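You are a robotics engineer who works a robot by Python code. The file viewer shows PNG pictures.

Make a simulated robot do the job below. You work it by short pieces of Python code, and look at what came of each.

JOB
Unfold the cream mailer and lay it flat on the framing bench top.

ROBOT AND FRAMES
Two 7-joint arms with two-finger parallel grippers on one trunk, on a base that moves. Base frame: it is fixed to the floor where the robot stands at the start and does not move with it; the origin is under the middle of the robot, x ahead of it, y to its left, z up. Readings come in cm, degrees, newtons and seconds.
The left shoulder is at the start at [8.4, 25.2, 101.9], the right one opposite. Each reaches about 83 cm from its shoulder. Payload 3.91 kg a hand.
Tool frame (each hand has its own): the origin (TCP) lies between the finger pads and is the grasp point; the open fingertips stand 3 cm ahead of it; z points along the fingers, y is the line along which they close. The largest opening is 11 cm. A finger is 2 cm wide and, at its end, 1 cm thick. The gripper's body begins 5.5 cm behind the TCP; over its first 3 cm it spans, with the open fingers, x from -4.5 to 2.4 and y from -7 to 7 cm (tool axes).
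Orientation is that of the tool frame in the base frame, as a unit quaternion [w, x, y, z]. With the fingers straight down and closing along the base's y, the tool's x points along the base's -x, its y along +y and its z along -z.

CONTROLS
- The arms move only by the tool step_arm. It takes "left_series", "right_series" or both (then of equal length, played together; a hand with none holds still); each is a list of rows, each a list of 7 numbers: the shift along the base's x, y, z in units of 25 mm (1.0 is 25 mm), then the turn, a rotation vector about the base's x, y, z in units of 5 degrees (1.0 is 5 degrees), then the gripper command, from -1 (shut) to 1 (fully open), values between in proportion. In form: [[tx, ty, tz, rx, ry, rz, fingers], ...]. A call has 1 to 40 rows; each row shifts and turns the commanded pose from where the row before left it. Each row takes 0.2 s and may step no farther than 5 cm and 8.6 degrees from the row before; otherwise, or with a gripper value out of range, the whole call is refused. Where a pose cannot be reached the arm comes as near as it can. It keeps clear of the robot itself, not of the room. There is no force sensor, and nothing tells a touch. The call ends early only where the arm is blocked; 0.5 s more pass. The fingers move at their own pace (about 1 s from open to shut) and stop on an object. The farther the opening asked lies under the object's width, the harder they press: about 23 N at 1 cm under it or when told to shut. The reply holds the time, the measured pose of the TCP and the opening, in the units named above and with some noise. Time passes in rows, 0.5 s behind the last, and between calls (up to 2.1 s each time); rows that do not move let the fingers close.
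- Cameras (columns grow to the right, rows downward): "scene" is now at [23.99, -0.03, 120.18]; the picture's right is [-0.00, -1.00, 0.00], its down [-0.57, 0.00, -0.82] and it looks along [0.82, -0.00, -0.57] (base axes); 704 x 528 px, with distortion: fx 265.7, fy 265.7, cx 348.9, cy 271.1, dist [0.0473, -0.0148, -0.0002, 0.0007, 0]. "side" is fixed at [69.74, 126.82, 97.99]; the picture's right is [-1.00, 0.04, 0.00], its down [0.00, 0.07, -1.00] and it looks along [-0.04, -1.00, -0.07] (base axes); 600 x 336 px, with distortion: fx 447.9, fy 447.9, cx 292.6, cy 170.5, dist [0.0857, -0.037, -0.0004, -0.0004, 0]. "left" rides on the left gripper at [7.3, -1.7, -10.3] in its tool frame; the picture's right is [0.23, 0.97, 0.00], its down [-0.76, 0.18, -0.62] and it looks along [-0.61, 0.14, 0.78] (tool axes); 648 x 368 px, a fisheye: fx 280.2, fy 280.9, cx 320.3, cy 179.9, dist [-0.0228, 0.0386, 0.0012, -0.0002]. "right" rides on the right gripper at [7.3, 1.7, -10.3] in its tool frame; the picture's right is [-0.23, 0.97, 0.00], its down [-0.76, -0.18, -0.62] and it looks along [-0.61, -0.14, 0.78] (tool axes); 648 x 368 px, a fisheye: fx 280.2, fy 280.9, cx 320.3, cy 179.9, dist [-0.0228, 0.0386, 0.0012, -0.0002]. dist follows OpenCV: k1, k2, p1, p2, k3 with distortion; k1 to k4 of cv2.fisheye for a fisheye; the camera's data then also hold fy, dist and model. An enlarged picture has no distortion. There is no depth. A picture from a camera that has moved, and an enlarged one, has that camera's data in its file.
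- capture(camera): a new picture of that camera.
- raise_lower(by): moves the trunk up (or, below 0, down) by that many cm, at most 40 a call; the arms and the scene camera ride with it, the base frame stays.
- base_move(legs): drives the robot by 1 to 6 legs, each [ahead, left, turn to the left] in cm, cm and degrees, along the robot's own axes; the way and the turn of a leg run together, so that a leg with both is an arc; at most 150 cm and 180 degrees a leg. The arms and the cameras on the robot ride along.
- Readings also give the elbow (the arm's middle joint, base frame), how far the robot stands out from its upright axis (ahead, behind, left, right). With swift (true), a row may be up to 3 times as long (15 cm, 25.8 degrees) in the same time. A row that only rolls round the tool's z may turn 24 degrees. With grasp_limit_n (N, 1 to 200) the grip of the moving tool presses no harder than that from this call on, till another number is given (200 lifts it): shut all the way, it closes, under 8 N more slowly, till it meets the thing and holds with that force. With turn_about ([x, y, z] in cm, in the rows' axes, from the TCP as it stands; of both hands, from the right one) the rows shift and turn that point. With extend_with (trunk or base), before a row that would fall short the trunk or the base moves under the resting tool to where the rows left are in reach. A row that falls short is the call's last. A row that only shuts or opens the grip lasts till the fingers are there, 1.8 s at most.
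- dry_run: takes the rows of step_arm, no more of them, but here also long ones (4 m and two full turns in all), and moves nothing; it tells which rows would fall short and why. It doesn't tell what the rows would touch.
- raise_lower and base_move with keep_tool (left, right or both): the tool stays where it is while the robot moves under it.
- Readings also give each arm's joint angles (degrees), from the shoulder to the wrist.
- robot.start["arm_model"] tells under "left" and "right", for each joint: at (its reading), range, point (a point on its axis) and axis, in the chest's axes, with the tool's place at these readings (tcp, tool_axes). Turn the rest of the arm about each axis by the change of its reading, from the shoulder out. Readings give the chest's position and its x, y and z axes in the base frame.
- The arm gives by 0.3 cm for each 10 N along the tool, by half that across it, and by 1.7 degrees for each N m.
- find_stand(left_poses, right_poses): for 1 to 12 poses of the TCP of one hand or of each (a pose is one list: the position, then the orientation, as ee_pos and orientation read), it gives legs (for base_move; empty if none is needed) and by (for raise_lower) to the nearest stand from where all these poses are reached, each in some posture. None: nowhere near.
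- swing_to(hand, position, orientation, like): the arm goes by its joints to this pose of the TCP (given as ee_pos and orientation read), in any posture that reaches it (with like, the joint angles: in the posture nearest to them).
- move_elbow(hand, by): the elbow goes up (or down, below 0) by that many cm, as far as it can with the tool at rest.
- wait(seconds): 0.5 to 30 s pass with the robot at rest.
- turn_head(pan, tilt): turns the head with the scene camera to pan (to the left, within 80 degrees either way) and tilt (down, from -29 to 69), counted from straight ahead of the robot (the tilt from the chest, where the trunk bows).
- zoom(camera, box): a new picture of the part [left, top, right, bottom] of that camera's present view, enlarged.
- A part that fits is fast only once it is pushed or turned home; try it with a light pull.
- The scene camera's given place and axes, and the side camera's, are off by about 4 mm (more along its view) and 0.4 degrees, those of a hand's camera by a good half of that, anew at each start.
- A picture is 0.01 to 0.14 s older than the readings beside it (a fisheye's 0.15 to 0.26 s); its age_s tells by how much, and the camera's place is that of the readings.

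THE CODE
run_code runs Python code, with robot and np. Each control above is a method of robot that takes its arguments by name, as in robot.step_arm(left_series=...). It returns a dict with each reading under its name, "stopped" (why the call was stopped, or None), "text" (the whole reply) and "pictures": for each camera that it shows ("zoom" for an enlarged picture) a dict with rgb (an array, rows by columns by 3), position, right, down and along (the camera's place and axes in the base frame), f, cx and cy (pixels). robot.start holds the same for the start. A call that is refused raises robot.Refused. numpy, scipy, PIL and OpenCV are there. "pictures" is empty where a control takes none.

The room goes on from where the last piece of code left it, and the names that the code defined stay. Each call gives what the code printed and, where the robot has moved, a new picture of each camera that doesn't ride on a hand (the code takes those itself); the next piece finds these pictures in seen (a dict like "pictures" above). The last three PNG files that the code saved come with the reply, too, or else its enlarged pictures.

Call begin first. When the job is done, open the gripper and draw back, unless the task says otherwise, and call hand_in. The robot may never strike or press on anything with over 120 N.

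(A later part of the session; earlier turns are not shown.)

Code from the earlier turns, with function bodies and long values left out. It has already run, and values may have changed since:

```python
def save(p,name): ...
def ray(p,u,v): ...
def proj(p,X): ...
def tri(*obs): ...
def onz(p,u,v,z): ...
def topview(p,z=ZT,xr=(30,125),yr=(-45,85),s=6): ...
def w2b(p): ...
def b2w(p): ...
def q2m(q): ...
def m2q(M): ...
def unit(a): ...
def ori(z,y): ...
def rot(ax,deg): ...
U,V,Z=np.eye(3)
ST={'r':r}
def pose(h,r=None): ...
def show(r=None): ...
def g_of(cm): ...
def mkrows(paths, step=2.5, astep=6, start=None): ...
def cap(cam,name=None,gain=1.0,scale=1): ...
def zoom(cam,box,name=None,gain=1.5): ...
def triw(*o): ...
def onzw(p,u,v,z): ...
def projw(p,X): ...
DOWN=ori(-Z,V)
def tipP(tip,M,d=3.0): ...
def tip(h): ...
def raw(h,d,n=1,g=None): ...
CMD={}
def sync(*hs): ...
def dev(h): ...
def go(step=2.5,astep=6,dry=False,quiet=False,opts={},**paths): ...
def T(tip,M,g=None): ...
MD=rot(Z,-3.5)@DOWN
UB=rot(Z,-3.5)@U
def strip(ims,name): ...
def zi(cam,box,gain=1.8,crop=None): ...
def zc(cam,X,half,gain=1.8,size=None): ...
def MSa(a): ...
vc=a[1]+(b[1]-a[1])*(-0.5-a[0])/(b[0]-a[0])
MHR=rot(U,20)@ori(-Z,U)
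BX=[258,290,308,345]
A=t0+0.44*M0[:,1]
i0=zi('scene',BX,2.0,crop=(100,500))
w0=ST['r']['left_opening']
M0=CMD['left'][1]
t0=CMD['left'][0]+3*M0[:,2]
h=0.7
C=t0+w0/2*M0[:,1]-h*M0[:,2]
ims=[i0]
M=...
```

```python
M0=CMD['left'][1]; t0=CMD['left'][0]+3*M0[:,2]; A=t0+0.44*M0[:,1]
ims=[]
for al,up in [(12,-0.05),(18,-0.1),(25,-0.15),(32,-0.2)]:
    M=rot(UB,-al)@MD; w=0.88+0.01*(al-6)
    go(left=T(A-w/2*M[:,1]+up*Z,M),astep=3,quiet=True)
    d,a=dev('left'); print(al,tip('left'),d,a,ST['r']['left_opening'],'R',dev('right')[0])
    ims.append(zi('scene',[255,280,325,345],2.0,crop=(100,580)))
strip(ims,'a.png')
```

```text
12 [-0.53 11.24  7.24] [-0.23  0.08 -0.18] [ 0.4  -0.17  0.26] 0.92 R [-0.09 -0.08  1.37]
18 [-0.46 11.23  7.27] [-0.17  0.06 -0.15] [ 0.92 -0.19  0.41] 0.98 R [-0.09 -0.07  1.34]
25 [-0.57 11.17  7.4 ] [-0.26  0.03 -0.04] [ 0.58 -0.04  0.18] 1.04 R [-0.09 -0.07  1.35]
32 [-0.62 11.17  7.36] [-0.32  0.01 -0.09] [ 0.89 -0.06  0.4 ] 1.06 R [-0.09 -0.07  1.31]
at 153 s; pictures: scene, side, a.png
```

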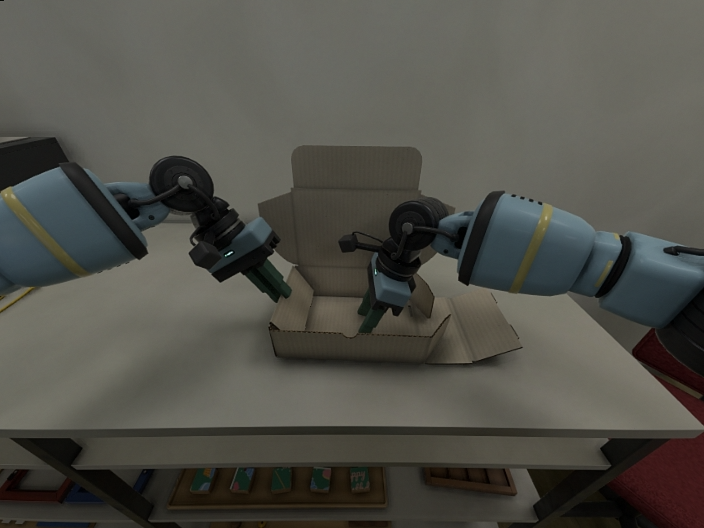

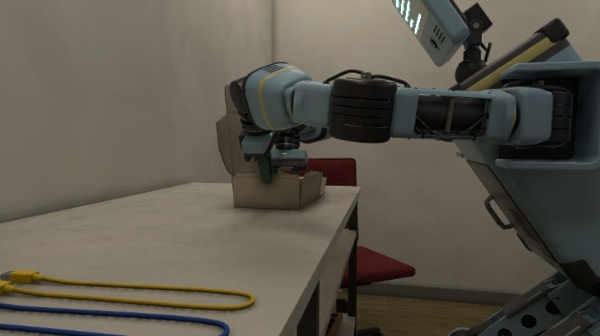

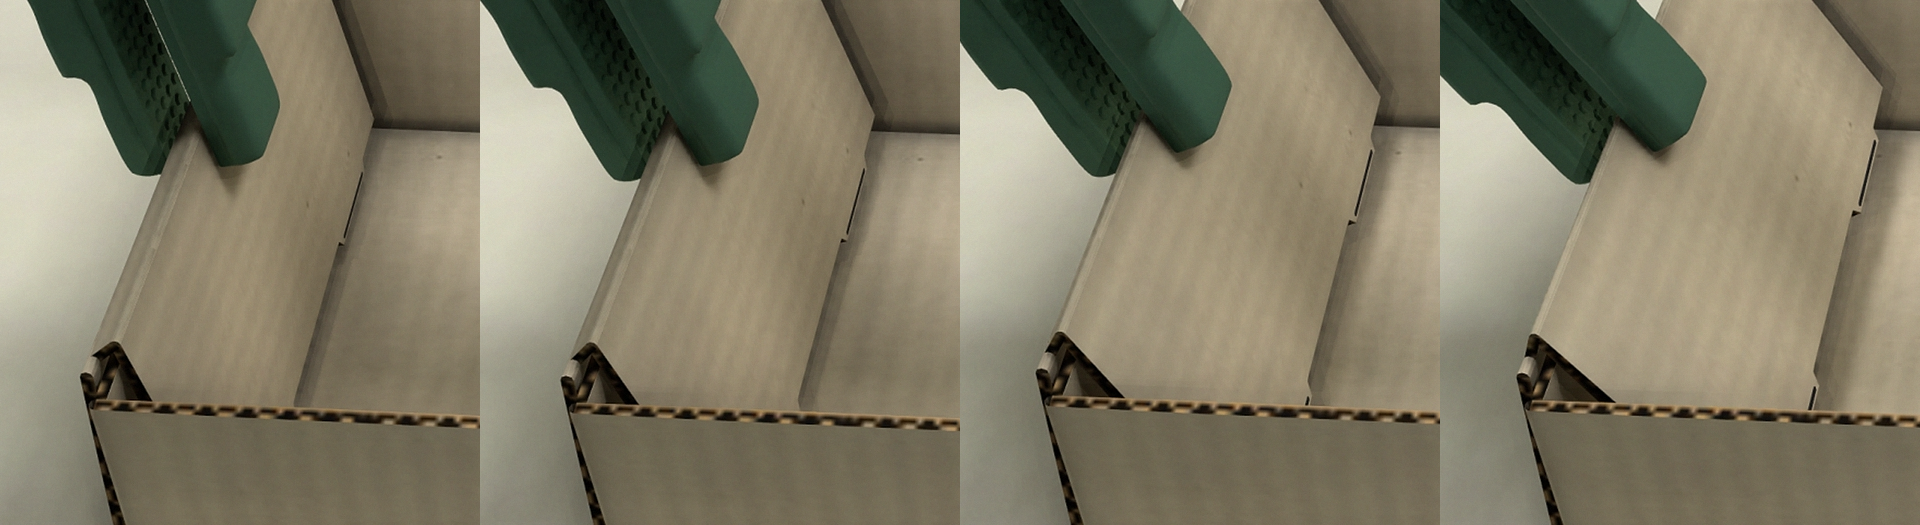

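```python
for al,up in [(39,-0.2),(46,-0.2),(53,-0.2)]:
    M=rot(UB,-al)@MD; w=1.1
    go(left=T(A-w/2*M[:,1]+up*Z,M),astep=3,quiet=True)
    d,a=dev('left'); print(al,tip('left'),d,a,ST['r']['left_opening'],'R',dev('right')[0])
    if ST['r']['left_opening']<0.5: break
M=CMD['left'][1]; t0=CMD['left'][0]+3*M[:,2]
go(left=[(None,None,g_of(3))]*3,quiet=True)
go(left=T(t0-6*M[:,2],M),step=1,quiet=True)
go(right=[T([-0.8,-2.7,0.1],MHR)],step=0.4)
PS=zoom('scene',[220,250,400,380],'a.png')
```

```text
39 [-0.58 11.2   7.48] [-0.29  0.   -0.02] [ 0.75 -0.22  0.25] 1.09 R [-0.1  -0.07  1.32]
46 [-0.51 11.35  7.9 ] [-0.22  0.12  0.34] [ 0.55 -0.07  0.53] 0.57 R [-0.11 -0.07  1.26]
53 [-0.56 11.48  7.9 ] [-0.28  0.2   0.3 ] [ 0.3  -0.21  0.37] 0.57 R [-0.11 -0.08  1.26]
left tip [-0.28 16.09 11.32] z [-0.05 -0.8  -0.6 ] y [ 0.04  0.6  -0.8 ] open 2.96 dev [-0.26  0.04  0.08] [-0.3   0.15 -0.1 ] j [115.8, 43.5, -67.6, 75.8, -53.2, 78.7, -152.4]
right tip [-0.9  -2.77  0.82] z [ 0.    0.35 -0.94] y [1. 0. 0.] open 4.0 dev [-0.1  -0.08  0.72] [ 0.21 -0.17  0.21] j [126.9, 20.5, -91.7, 76.8, -76.1, 73.0, -36.1]
at 159 s; pictures: scene, side, a.png
```

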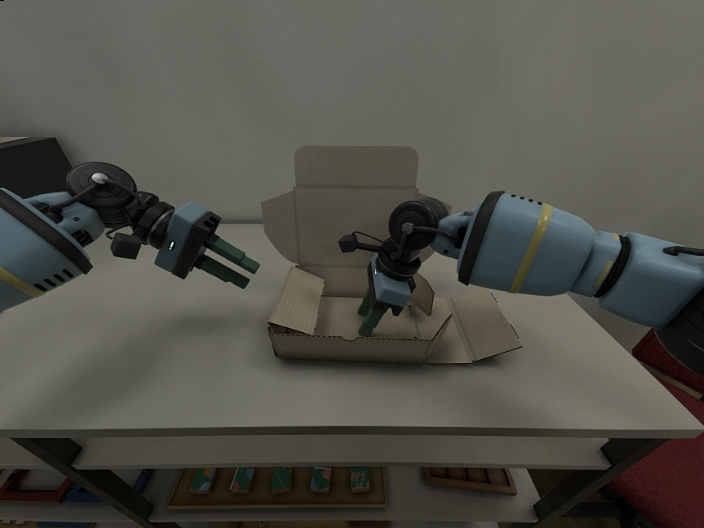

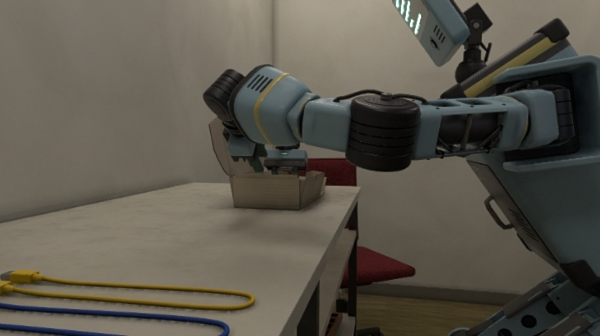

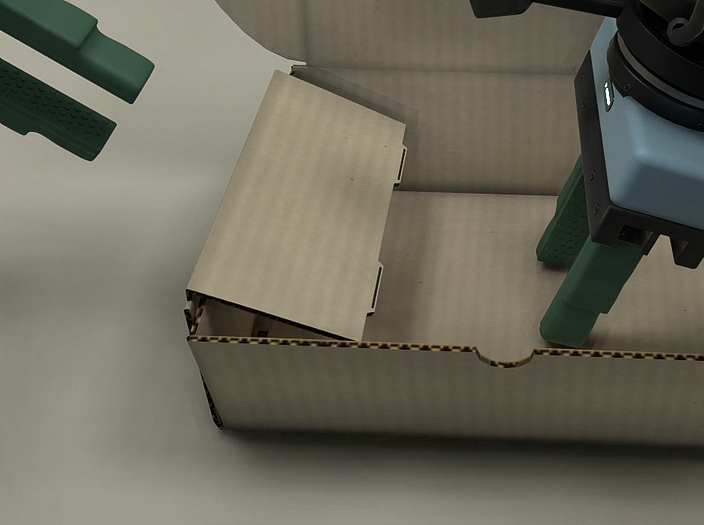

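```python
p=cap('left','a.png',1.2,1.5)
PZ=zoom('left',[200,0,420,220],'c.png',1.2); PS2=zoom('scene',[258,305,298,345],'b.png',2)
```

```text
at 159 s; pictures: a.png, c.png, b.png
```

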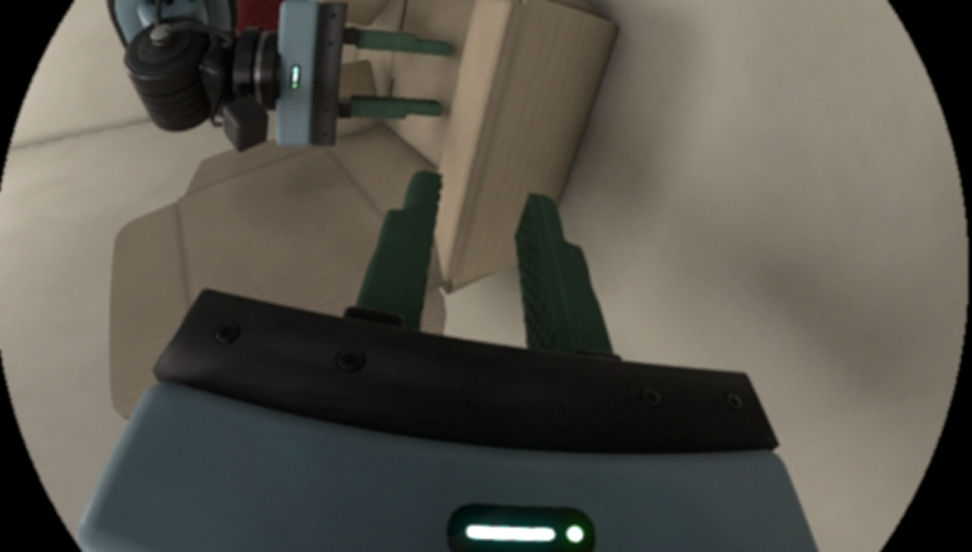

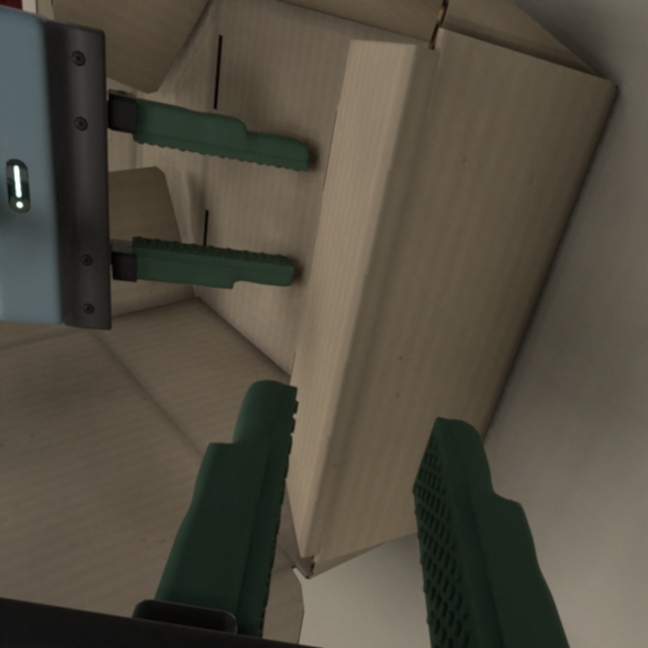

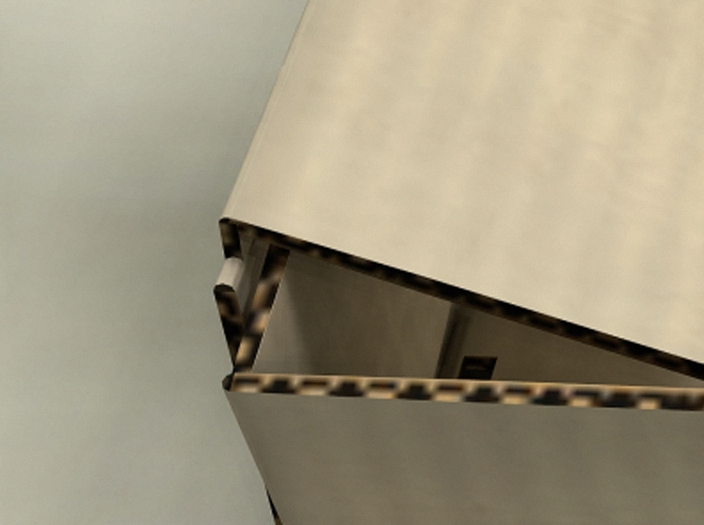

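```python
Rf=triw((PS2,224,218),(PZ,416,43)); Ef=triw((PS,361,341),(PZ,350,41)); Rb=triw((PS,276,71),(PZ,305,560)); print(Rf,Ef,Rb)
print('foot',triw((PS,220,428),(PZ,616,87)))
print(onzw(PS,406,124,Ef[0][2]))
```

```text
(array([-7.54, 12.3 ,  8.56]), [0.03, 0.03]) (array([-7.46,  5.69,  5.45]), [0.03, 0.03]) (array([ 7.92, 11.53,  8.43]), [0.08, 0.08])
foot (array([-7.87, 12.16,  0.43]), [0.06, 0.06])
[7.46 4.94 5.45]
at 159 s; pictures: none, as the robot has not moved
```

```python
go(right=[T([-0.8,-2.7,1.6],MHR),T([-0.5,-6.2,1.6],MHR),T([-0.5,-6.2,0.9],MHR),T([-0.5,-6.2,0.2],MHR)],step=0.8,quiet=True)
UB=rot(Z,-3)@U; VB=rot(Z,-3)@V; MD=rot(Z,-3)@DOWN
Rr=np.array([-0.3,11.95,8.25]); Ee=Rr+np.array([0,0,-3.1])-6.62*VB
M=rot(UB,10)@MD
tc=(Rr+Ee)/2+1.8*M[:,2]; print(tc)
go(left=[T([-1,14,14],rot(UB,-20)@MD,g_of(9.5)),T(tc-7*M[:,2],M),T(tc,M)],step=1.5)
zoom('scene',[220,200,420,380],'a.png'); cap('left','b.png',1.2,1.5)
```

```text
[-0.46  8.96  4.93]
left tip [-0.57  8.85  5.05] z [ 0.01  0.18 -0.98] y [0.05 0.98 0.18] open 9.55 dev [-0.12 -0.11  0.12] [ 0.11 -0.12  0.11] j [135.2, 12.5, -96.4, 70.4, -84.7, 98.0, -125.7]
right tip [-0.5  -6.37  0.78] z [ 0.    0.34 -0.94] y [1. 0. 0.] open 4.03 dev [-0.01 -0.16  0.58] [-0.11 -0.18  0.04] j [126.5, 25.2, -91.1, 78.7, -76.2, 74.2, -38.4]
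at 165 s; pictures: scene, side, a.png, b.png
```

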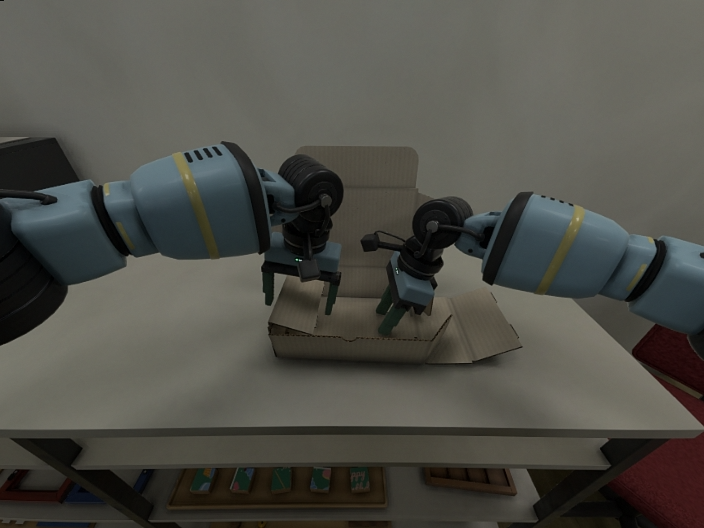

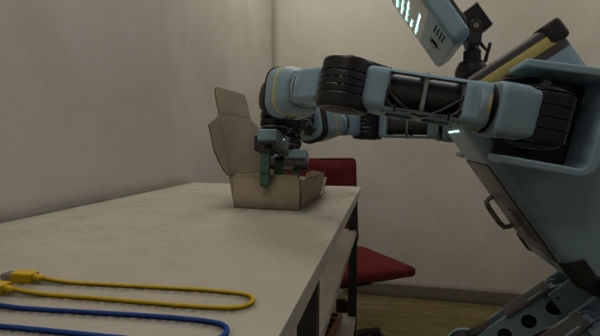

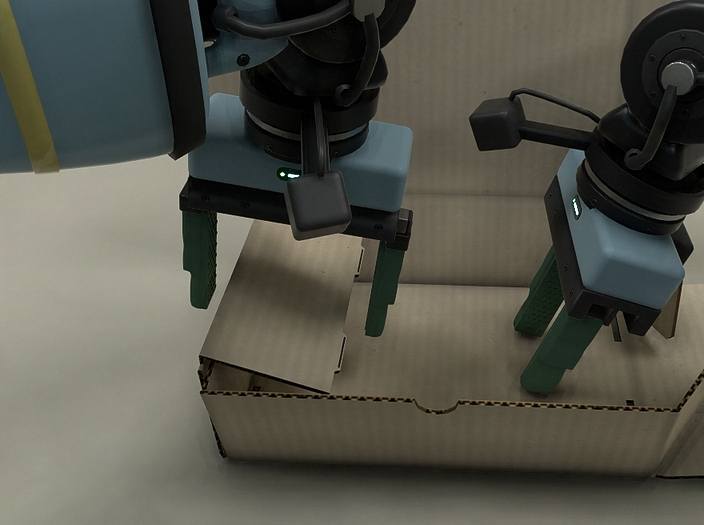

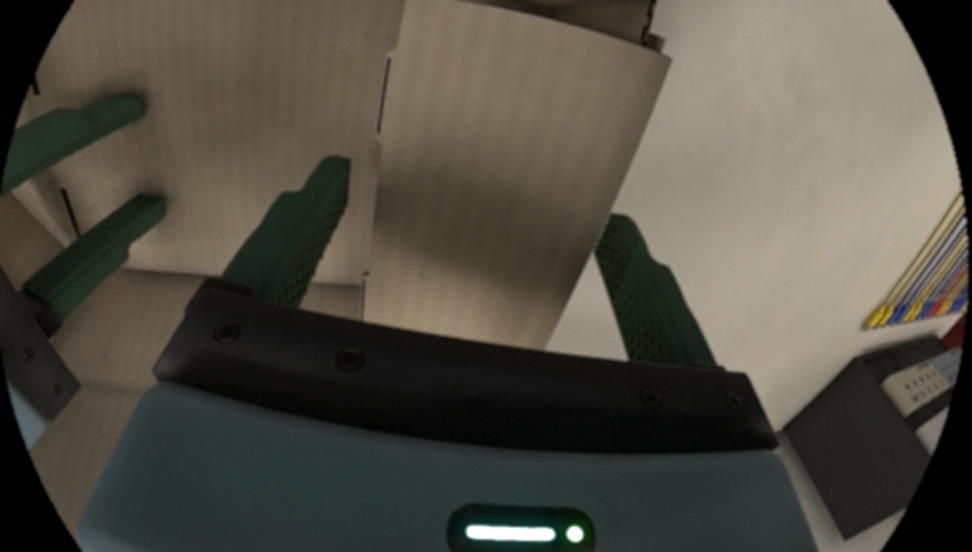

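```python
go(left=[(None,None,g_of(6))]*5,opts=dict(grasp_limit_n=10))
M0=CMD['left'][1]; t0=CMD['left'][0]+3*M0[:,2]
F=np.array([-0.3,11.8,0.25])
def leafpose(th,dl):
    Rn=F+rot(UB,-th)@(Rr-F); Q=rot(UB,-dl)
    return T(Rn+Q@(t0-Rr),Q@M0)
ims=[]
for th,dl in [(1,12),(8,27),(20,40),(38,54)]:
    go(left=leafpose(th,dl),step=0.6,astep=3,quiet=True)
    d,a=dev('left'); print(th,dl,d,a,ST['r']['left_opening'],'R',dev('right')[0])
    ims.append(zi('scene',[215,240,345,370],1.6,crop=(110,590)))
    if ST['r']['left_opening']<6.6: break
strip(ims,'a.png')
```

```text
left tip [-0.55  8.86  5.06] z [ 0.01  0.18 -0.98] y [0.05 0.98 0.18] open 7.02 dev [-0.09 -0.11  0.13] [0.21 0.   0.13] j [135.2, 12.3, -96.3, 70.2, -84.7, 98.1, -125.9]
right tip [-0.5  -6.37  0.78] z [ 0.    0.34 -0.94] y [1. 0. 0.] open 4.03 dev [-0.01 -0.16  0.58] [-0.11 -0.18  0.04] j [126.5, 25.2, -91.1, 78.7, -76.2, 74.2, -38.5]
1 12 [-0.11 -0.06  0.04] [ 0.04 -0.07 -0.03] 7.03 R [-0.01 -0.15  0.58]
8 27 [-0.09  0.09 -0.05] [ 0.5  -0.06  0.03] 7.24 R [ 0.   -0.15  0.57]
20 40 [-0.16  0.08 -0.06] [ 0.35 -0.03 -0.03] 7.32 R [-0.   -0.14  0.58]
38 54 [-0.06 -0.07 -0.08] [ 0.17 -0.11 -0.1 ] 7.09 R [ 0.02 -0.13  0.59]
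at 173 s; pictures: scene, side, a.png
```

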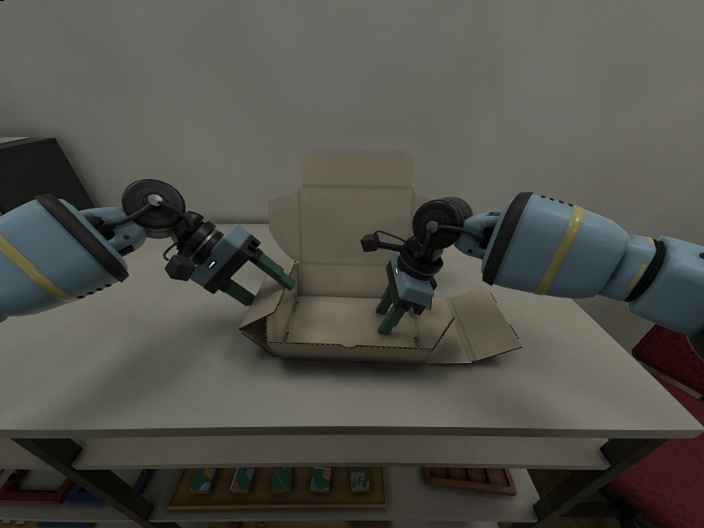

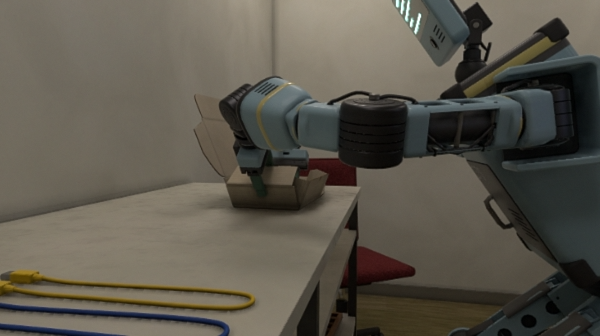

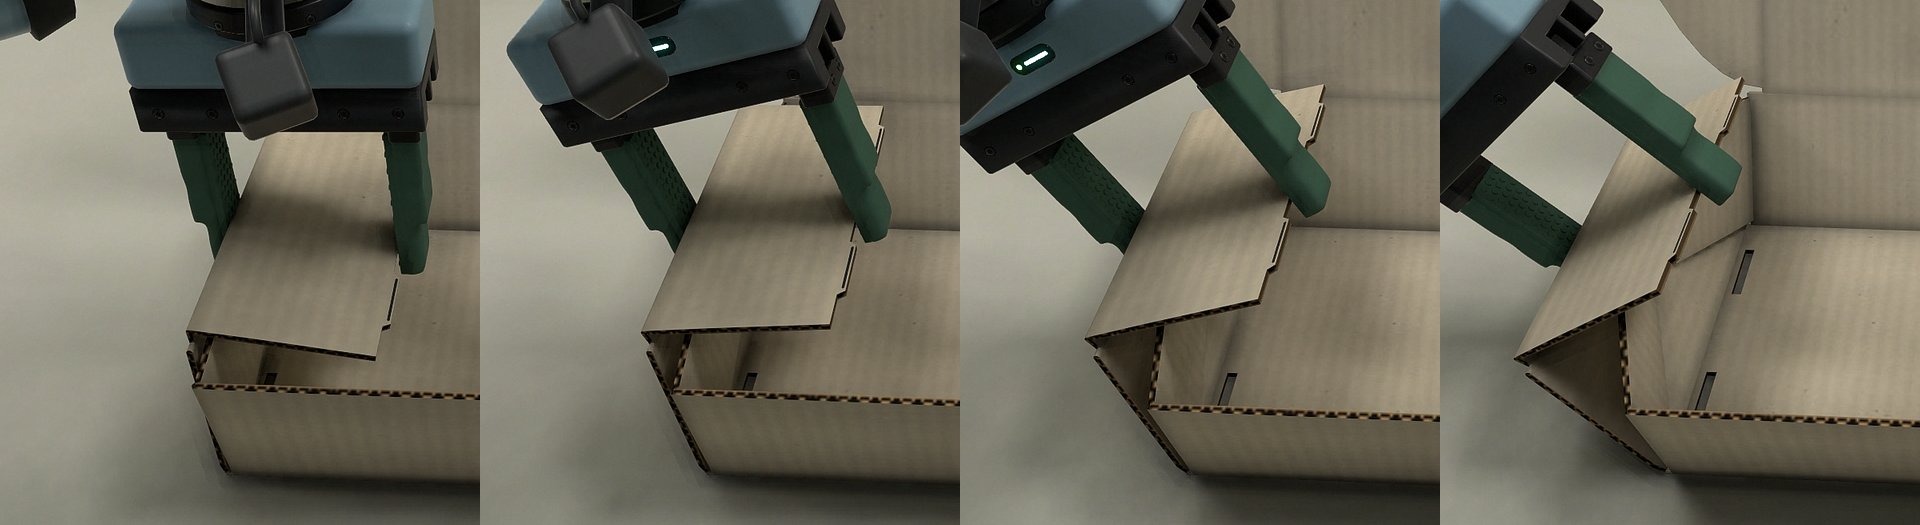

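```python
go(left=leafpose(55,68),step=0.6,astep=3)
go(left=[(None,None,g_of(8.8))]*3,quiet=True,opts=dict(grasp_limit_n=200))
M=CMD['left'][1]; t1=CMD['left'][0]+3*M[:,2]
go(left=T(t1-6*M[:,2],M),step=1.5,quiet=True)
def MSl(a): return rot(Z,-3)@rot(U,-a)@ori(-Z,-U)
go(left=[T([-2,21,17],rot(UB,-25)@MD,-1),T([-2,19,17],MSl(10))],step=2)
PS=zoom('scene',[200,230,400,390],'a.png'); p=cap('left','b.png',1.2,1.5)
```

```text
left tip [-0.3  14.14  6.27] z [-0.05 -0.85 -0.53] y [ 0.03  0.53 -0.85] open 7.03 dev [-0.12 -0.09  0.02] [ 0.05 -0.06 -0.09] j [107.6, 43.1, -66.2, 77.3, -52.5, 72.1, -157.1]
right tip [-0.32 -6.4   0.75] z [ 0.    0.34 -0.94] y [1. 0. 0.] open 4.03 dev [ 0.17 -0.2   0.55] [ 0.04 -0.16  0.05] j [126.4, 25.1, -91.1, 78.7, -76.2, 74.0, -38.4]
left tip [-1.99 18.82 16.92] z [-0.01 -0.17 -0.98] y [-1.    0.05 -0.  ] open 0.01 dev [ 0.   -0.18 -0.08] [ 0.01 -0.17  0.21] j [144.0, 34.4, -89.3, 77.1, -69.2, 98.0, -46.6]
right tip [-0.32 -6.38  0.75] z [ 0.    0.34 -0.94] y [1. 0. 0.] open 4.03 dev [ 0.18 -0.19  0.55] [ 0.04 -0.16  0.05] j [126.5, 25.2, -91.0, 78.7, -76.1, 74.1, -38.3]
at 182 s; pictures: scene, side, a.png, b.png
```

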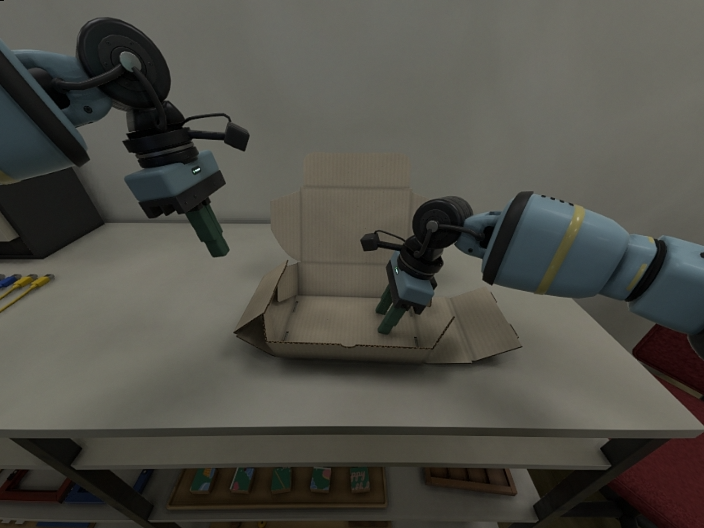

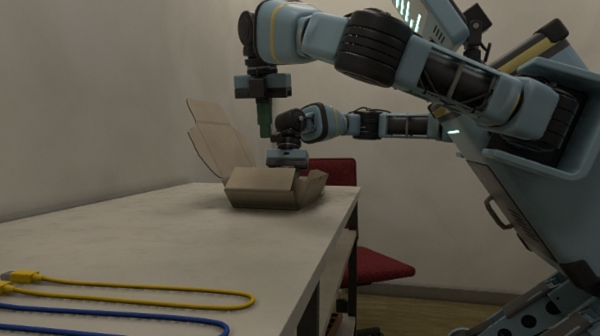

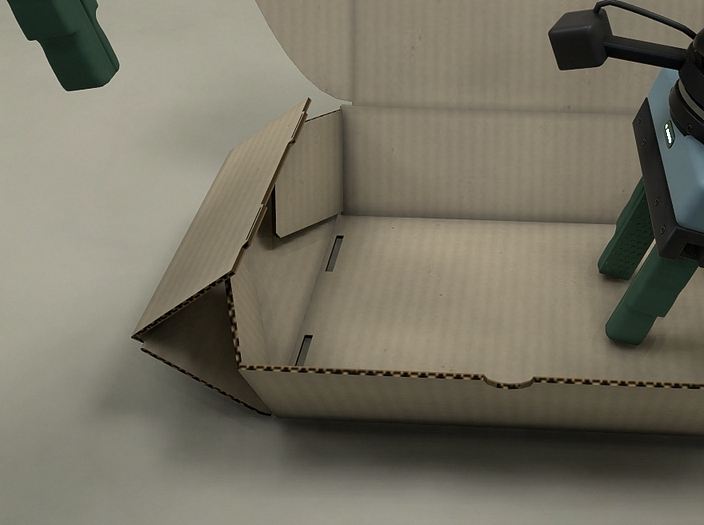

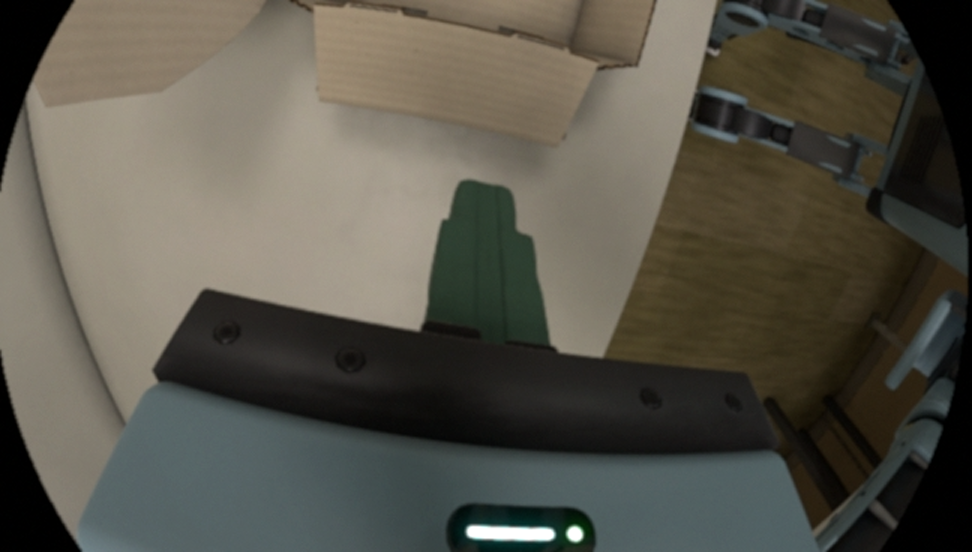

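```python
print(triw((PS,232,274),(p,597/1.5,62/1.5)),triw((PS,309,99),(p,314/1.5,8/1.5)))
go(left=[T([0,11,14],MSl(0)),T([0,11,7.5],MSl(0))],step=1.5,quiet=True)
go(left=[T([-0.1,13.5,7.2],MSl(0)),T([-0.2,16,5.2],MSl(0)),T([-0.3,18,4.2],MSl(0))],step=0.7)
zoom('scene',[180,230,380,390],'a.png')
```

```text
(array([-7.18, 12.74,  9.97]), [0.01, 0.01]) (array([ 7.29, 12.01, 10.26]), [0.19, 0.19])
left tip [-0.32 17.86  4.44] z [ 0. -0. -1.] y [-1.    0.05 -0.  ] open 0.01 dev [-0.03 -0.13  0.24] [-0.15 -0.18  0.11] j [136.2, 30.2, -97.6, 80.0, -80.0, 89.8, -43.6]
right tip [-0.31 -6.38  0.75] z [ 0.    0.34 -0.94] y [ 1. -0.  0.] open 4.03 dev [ 0.18 -0.19  0.55] [ 0.13 -0.2  -0.12] j [126.6, 25.2, -91.0, 78.7, -76.1, 74.1, -38.3]
at 188 s; pictures: scene, side, a.png
```

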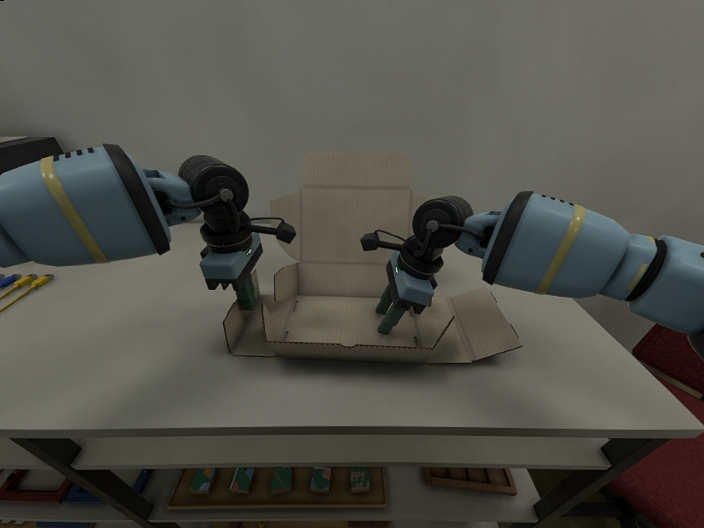

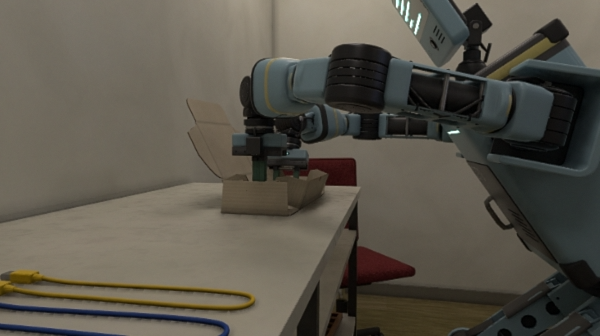

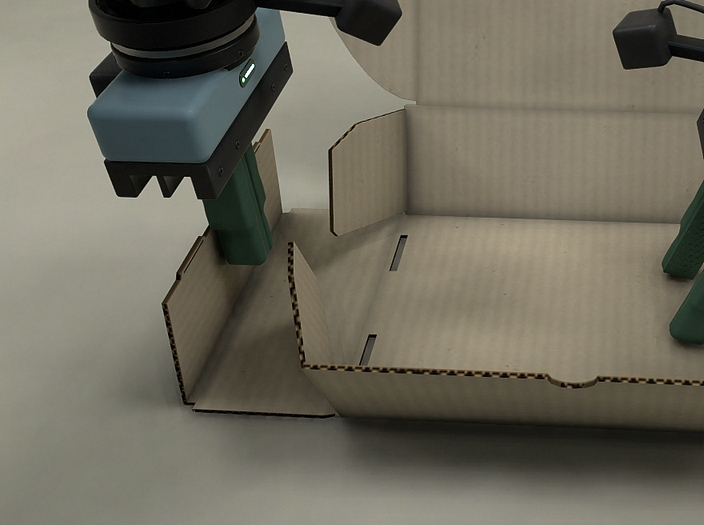

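```python
go(left=[T([-0.4,21,3.6],MSl(0)),T([-0.5,22.6,2.0],MSl(0)),T([-0.5,23.3,0.8],MSl(0)),T([-0.5,23.3,0.0],MSl(0))],step=0.6)
zoom('scene',[160,250,380,390],'a.png')
ST['r']=robot.wait(seconds=3)
go(left=[T([-0.5,23.3,9],MSl(0))],step=1.5,quiet=True)
zoom('scene',[160,230,540,400],'b.png'); zoom('side',[160,80,350,230],'c.png')
```

```text
left tip [-0.5  23.17  0.52] z [ 0. -0. -1.] y [-1.    0.05 -0.  ] open 0.01 dev [-0.   -0.11  0.52] [-0.23 -0.1   0.17] j [132.6, 37.4, -98.7, 83.0, -83.2, 86.8, -47.6]
right tip [-0.33 -6.37  0.75] z [ 0.    0.34 -0.94] y [1. 0. 0.] open 4.03 dev [ 0.16 -0.18  0.55] [ 0.13 -0.23  0.03] j [126.6, 25.1, -91.0, 78.7, -76.1, 74.1, -38.4]
at 196 s; pictures: scene, side, a.png, b.png, c.png
```

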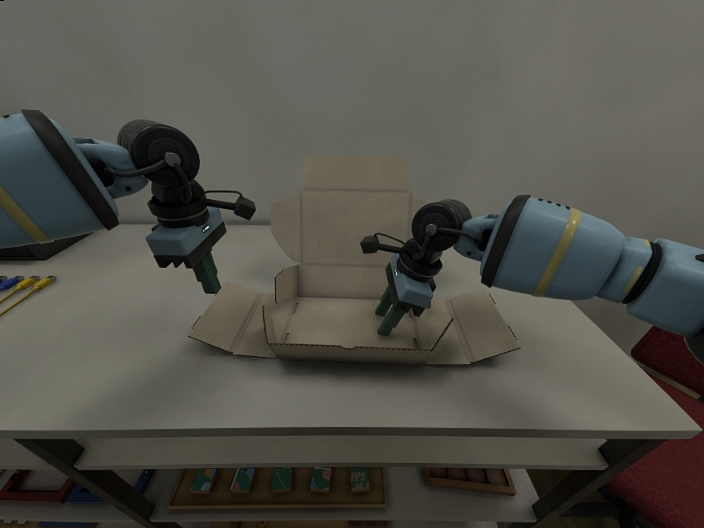

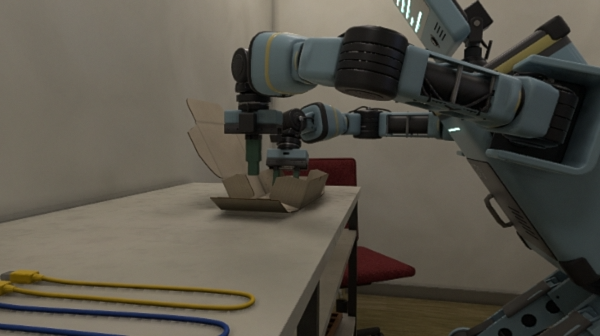

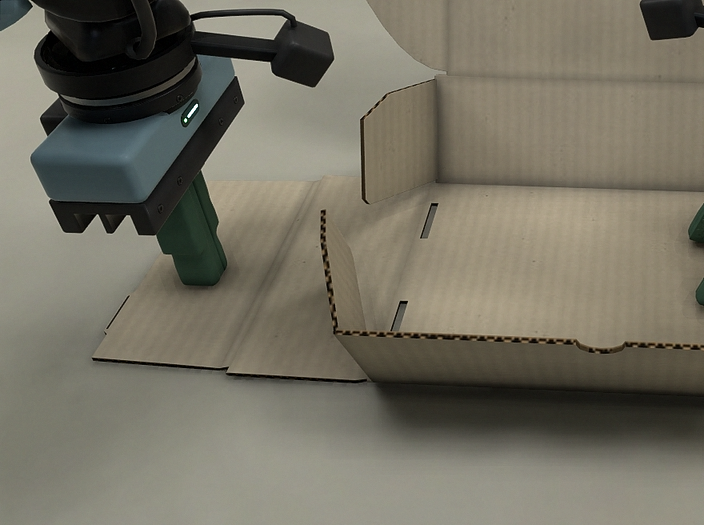

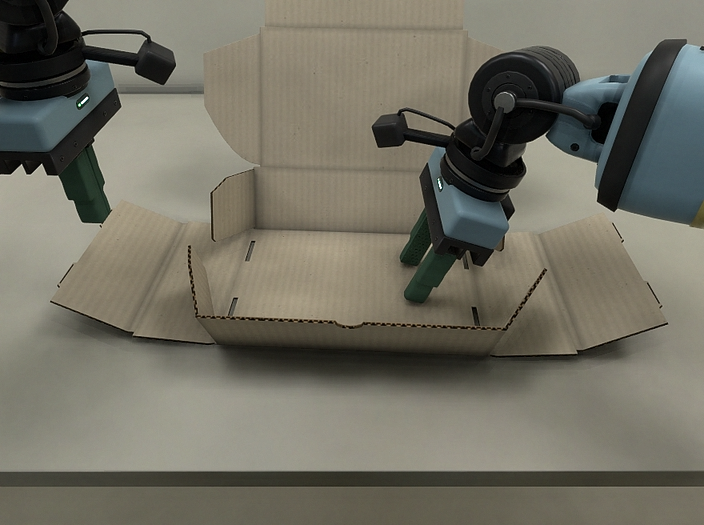

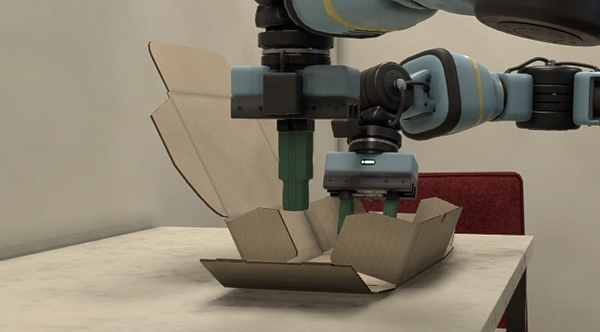

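```python
go(left=[T([-4,30,16],MSl(10))],step=2,quiet=True)
PS=zoom('scene',[230,240,350,370],'a.png'); PD=zoom('side',[200,140,340,220],'b.png')
```

```text
at 197 s; pictures: scene, side, a.png, b.png
```

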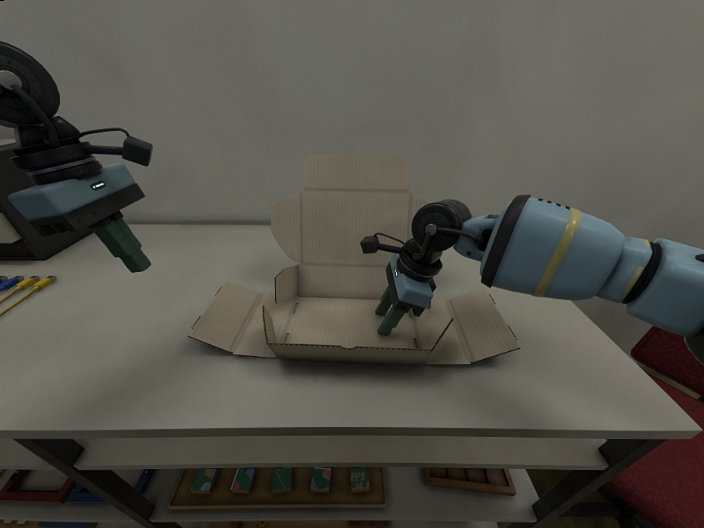

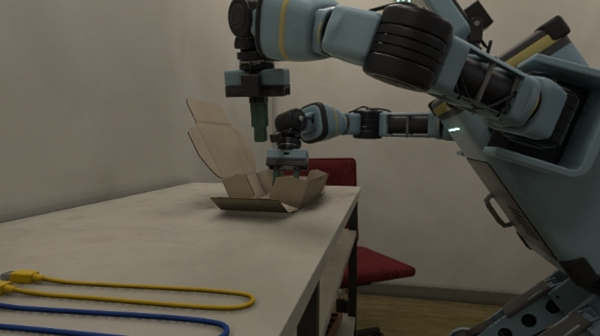

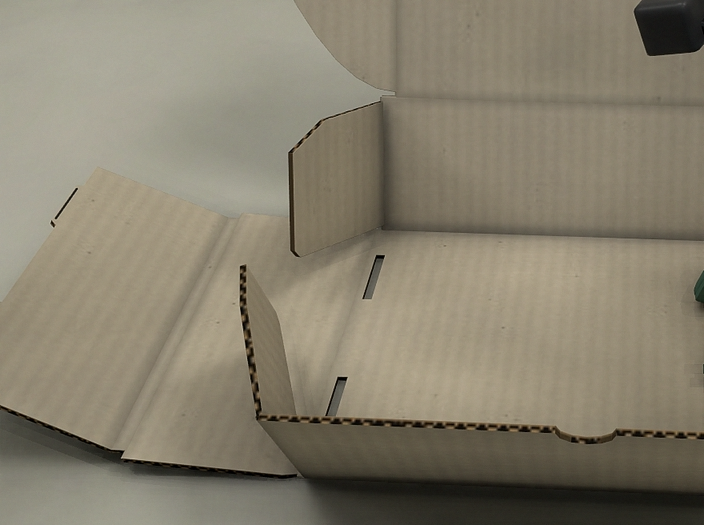

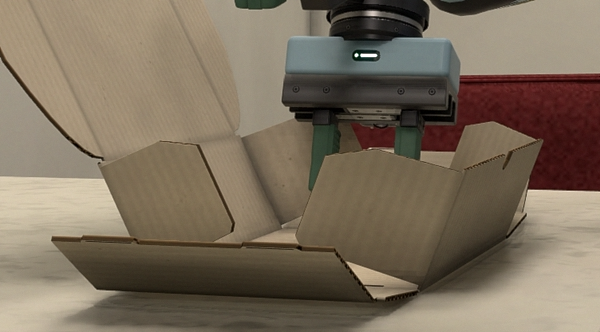

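```python
CB=np.array([-0.54,-0.79,0]); RB=rot(Z,-3)
def Bw(p): return CB+RB@np.array(p,float)
def wB(p): return RB.T@(np.array(p,float)-CB)
for n,a,b in [('front wall top L',(259,419),(463,171)),('front wall foot L',(303,476),(419,291)),('front ear far top',(243,265),(326,157)),('back wall top L',(381,98),(99,163)),('back ear chamfer1',(320,121),(160,141)),('back ear chamfer2',(290,152),(198,145)),('back ear low',(292,250),(235,224)),('leaf back corner',(98,168),(52,238)),('outer wall front corner',(122,460),(378,298))]:
    X,e=triw((PS,*a),(PD,*b)); print(n,wB(X),e)
```

```text
front wall top L [-10.42  12.49   6.67] [0.26, 0.26]
front wall foot L [-7.95 12.51 -0.  ] [0.28, 0.28]
front ear far top [-3.35 15.12  7.66] [0.44, 0.44]
back wall top L [11.05 12.27  6.78] [0.43, 0.43]
back ear chamfer1 [ 6.53 14.21  8.3 ] [0.45, 0.45]
back ear chamfer2 [ 3.99 15.03  8.2 ] [0.47, 0.47]
back ear low [ 1.88 15.06  3.87] [0.45, 0.45]
leaf back corner [ 7.23 26.79  4.42] [0.42, 0.42]
outer wall front corner [-7.86 20.28  0.74] [0.11, 0.11]
at 197 s; pictures: none, as the robot has not moved
```

```python
def earpath(side,fb,lean,psis,rad=5.2,hw=3.5,off=1.15):
    # side +1 left, fb -1 front / +1 back
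    w=np.array([fb*np.sin(np.radians(lean)),0,np.cos(np.radians(lean))]); n=np.array([-fb*np.cos(np.radians(lean)),0,np.sin(np.radians(lean))])
    H0=np.array([fb*7.9,side*12.3,0.3]); out=[]
    for ps in psis:
        c,s=np.cos(np.radians(ps)),np.sin(np.radians(ps))
        P=H0+hw*w+rad*(c*side*V+s*n); m=-s*side*V+c*n; m[2]=0
        out.append(Bw(P+off*unit(m)))
    return out
pp=earpath(1,-1,20,[85,70,55,40,25,10,-5,-17]); print(np.array(pp))
go(left=[T(pp[0]+[0.5,0,9],MSl(0)),T(pp[0]+[0.5,0,0],MSl(0))],step=2,quiet=True)
go(left=[T(q,MSl(0)) for q in pp[1:]],step=0.7)
zoom('scene',[180,250,350,400],'a.png')
ST['r']=robot.wait(seconds=1)
go(left=[T(pp[-1]+[2.5,0,1],MSl(0)),T(pp[-1]+[5,0,10],MSl(0))],step=1.5,quiet=True)
PS=zoom('scene',[180,250,350,400],'b.png'); PD=zoom('side',[200,140,340,220],'c.png')
```

```text
[[-4.06 11.02  5.36]
 [-3.99 12.4   5.26]
 [-4.25 13.75  5.05]
 [-4.82 14.97  4.73]
 [-5.67 16.    4.34]
 [-6.75 16.77  3.9 ]
 [-7.99 17.21  3.43]
 [-9.04 17.31  3.07]]
left tip [-9.02 17.09  3.06] z [ 0.01 -0.   -1.  ] y [-1.    0.05 -0.01] open 0.01 dev [-0.01 -0.21 -0.01] [-0.11 -0.5   0.11] j [137.5, 38.9, -98.3, 104.2, -80.8, 87.1, -28.1]
right tip [-0.41 -6.31  0.77] z [ 0.    0.34 -0.94] y [1.   0.01 0.  ] open 4.02 dev [ 0.09 -0.1   0.57] [-0.05 -0.13  0.31] j [126.7, 25.2, -90.9, 78.8, -76.0, 74.3, -38.6]
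at 208 s; pictures: scene, side, a.png, b.png, c.png
```

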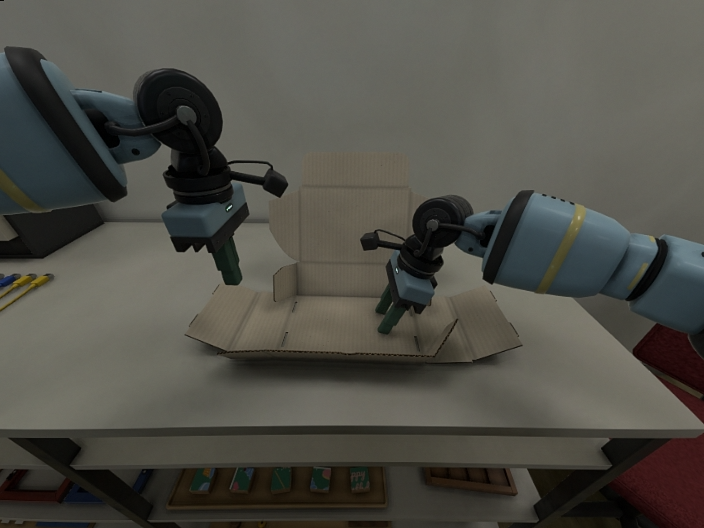

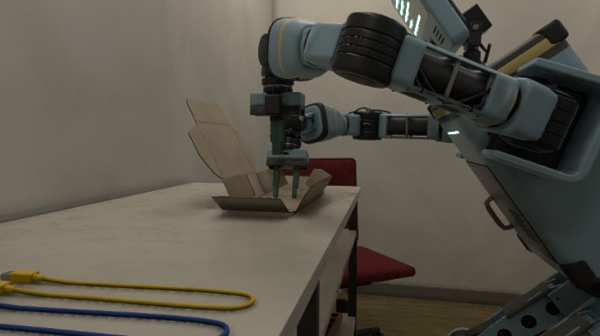

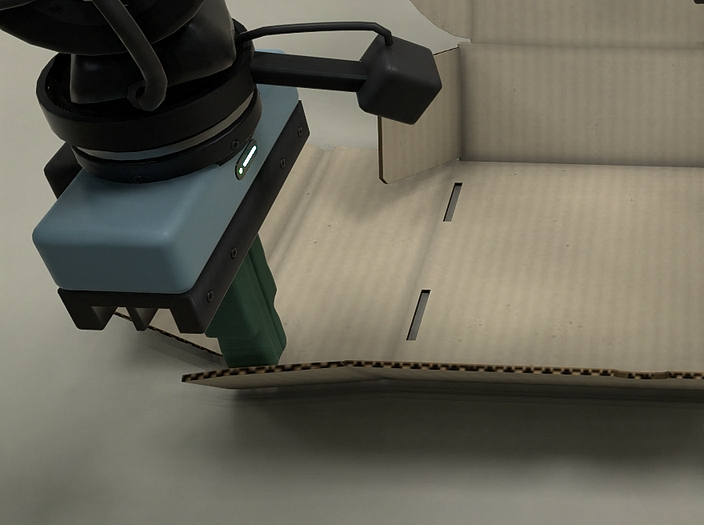

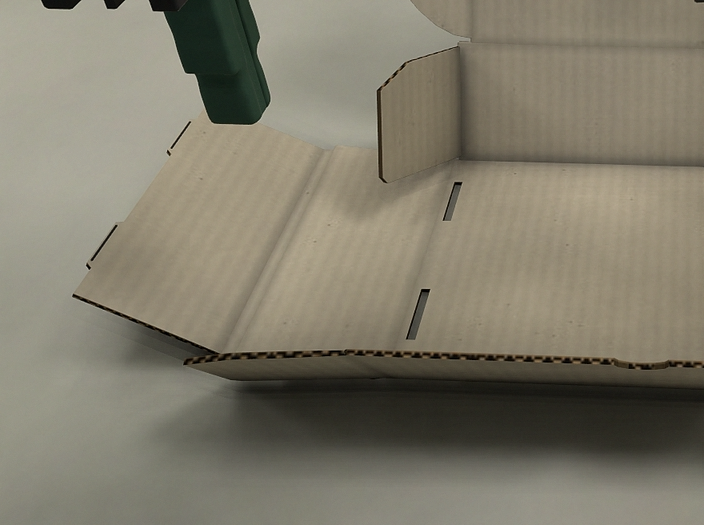

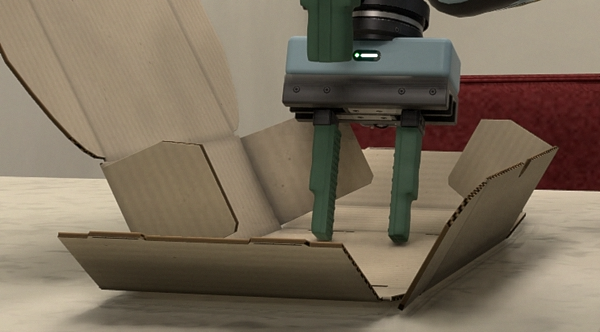

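```python
pp=earpath(1,1,26,[90,70,55,40,25,10,-5,-20],off=0.9); print(np.array(pp))
Mb=rot(VB,-25)@MSl(0); print(Mb[:,2])
go(left=[T(pp[0]+[-4,-0.6,8],Mb),T(pp[0]+[-0.5,-0.6,0],Mb)],step=2,quiet=True)
go(left=[T(q,Mb) for q in pp[1:]],step=0.7)
zoom('scene',[180,200,350,350],'a.png'); PD=zoom('side',[160,120,340,220],'c.png')
```

```text
[[ 4.81 10.35  5.73]
 [ 4.91 12.17  5.59]
 [ 5.34 13.44  5.31]
 [ 6.04 14.56  4.91]
 [ 6.98 15.44  4.41]
 [ 8.09 16.03  3.84]
 [ 9.31 16.29  3.25]
 [10.56 16.18  2.67]]
[ 0.42 -0.02 -0.91]
left tip [10.43 15.98  2.79] z [ 0.42 -0.02 -0.91] y [-0.91  0.04 -0.42] open 0.01 dev [-0.12 -0.22  0.12] [0.21 0.09 0.32] j [132.7, 26.5, -99.2, 75.4, -100.4, 69.6, -40.5]
right tip [-0.43 -6.35  0.75] z [ 0.    0.34 -0.94] y [1. 0. 0.] open 4.0 dev [ 0.05 -0.15  0.55] [ 0.13 -0.23  0.03] j [126.5, 25.1, -91.0, 78.7, -76.2, 74.0, -38.3]
at 214 s; pictures: scene, side, a.png, c.png
```

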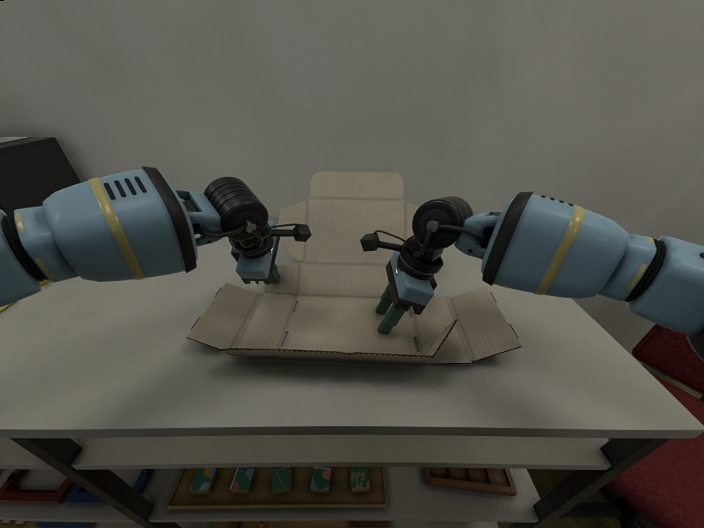

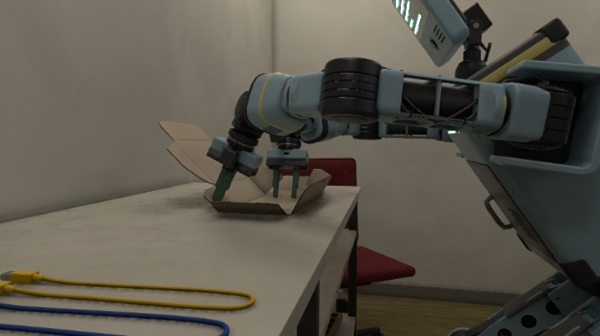

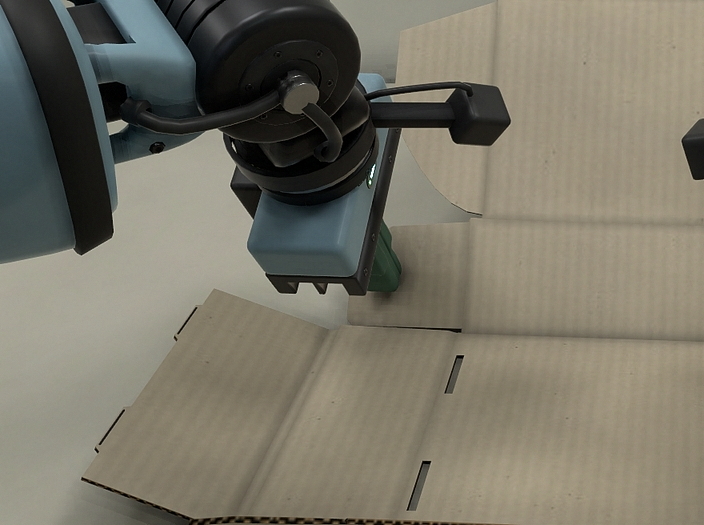

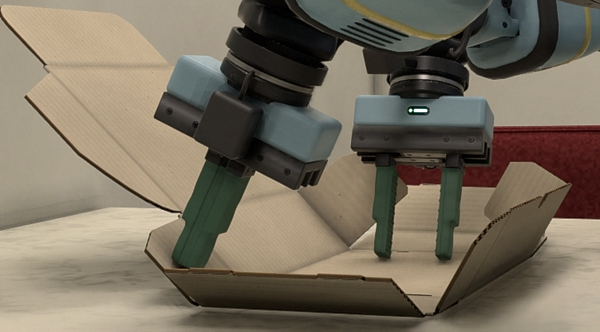

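```python
go(left=[T(pp[-1]+[0.3,0.3,-0.7],Mb)],step=0.5,quiet=True)
ST['r']=robot.wait(seconds=3)
go(left=[T(pp[-1]+[-4,0,7],Mb),T([-2,24,16],MSl(10))],step=1.5,quiet=True)
PS=zoom('scene',[170,170,540,400],'b.png'); PD=zoom('side',[150,110,340,220],'c.png')
```

```text
at 221 s; pictures: scene, side, b.png, c.png
```

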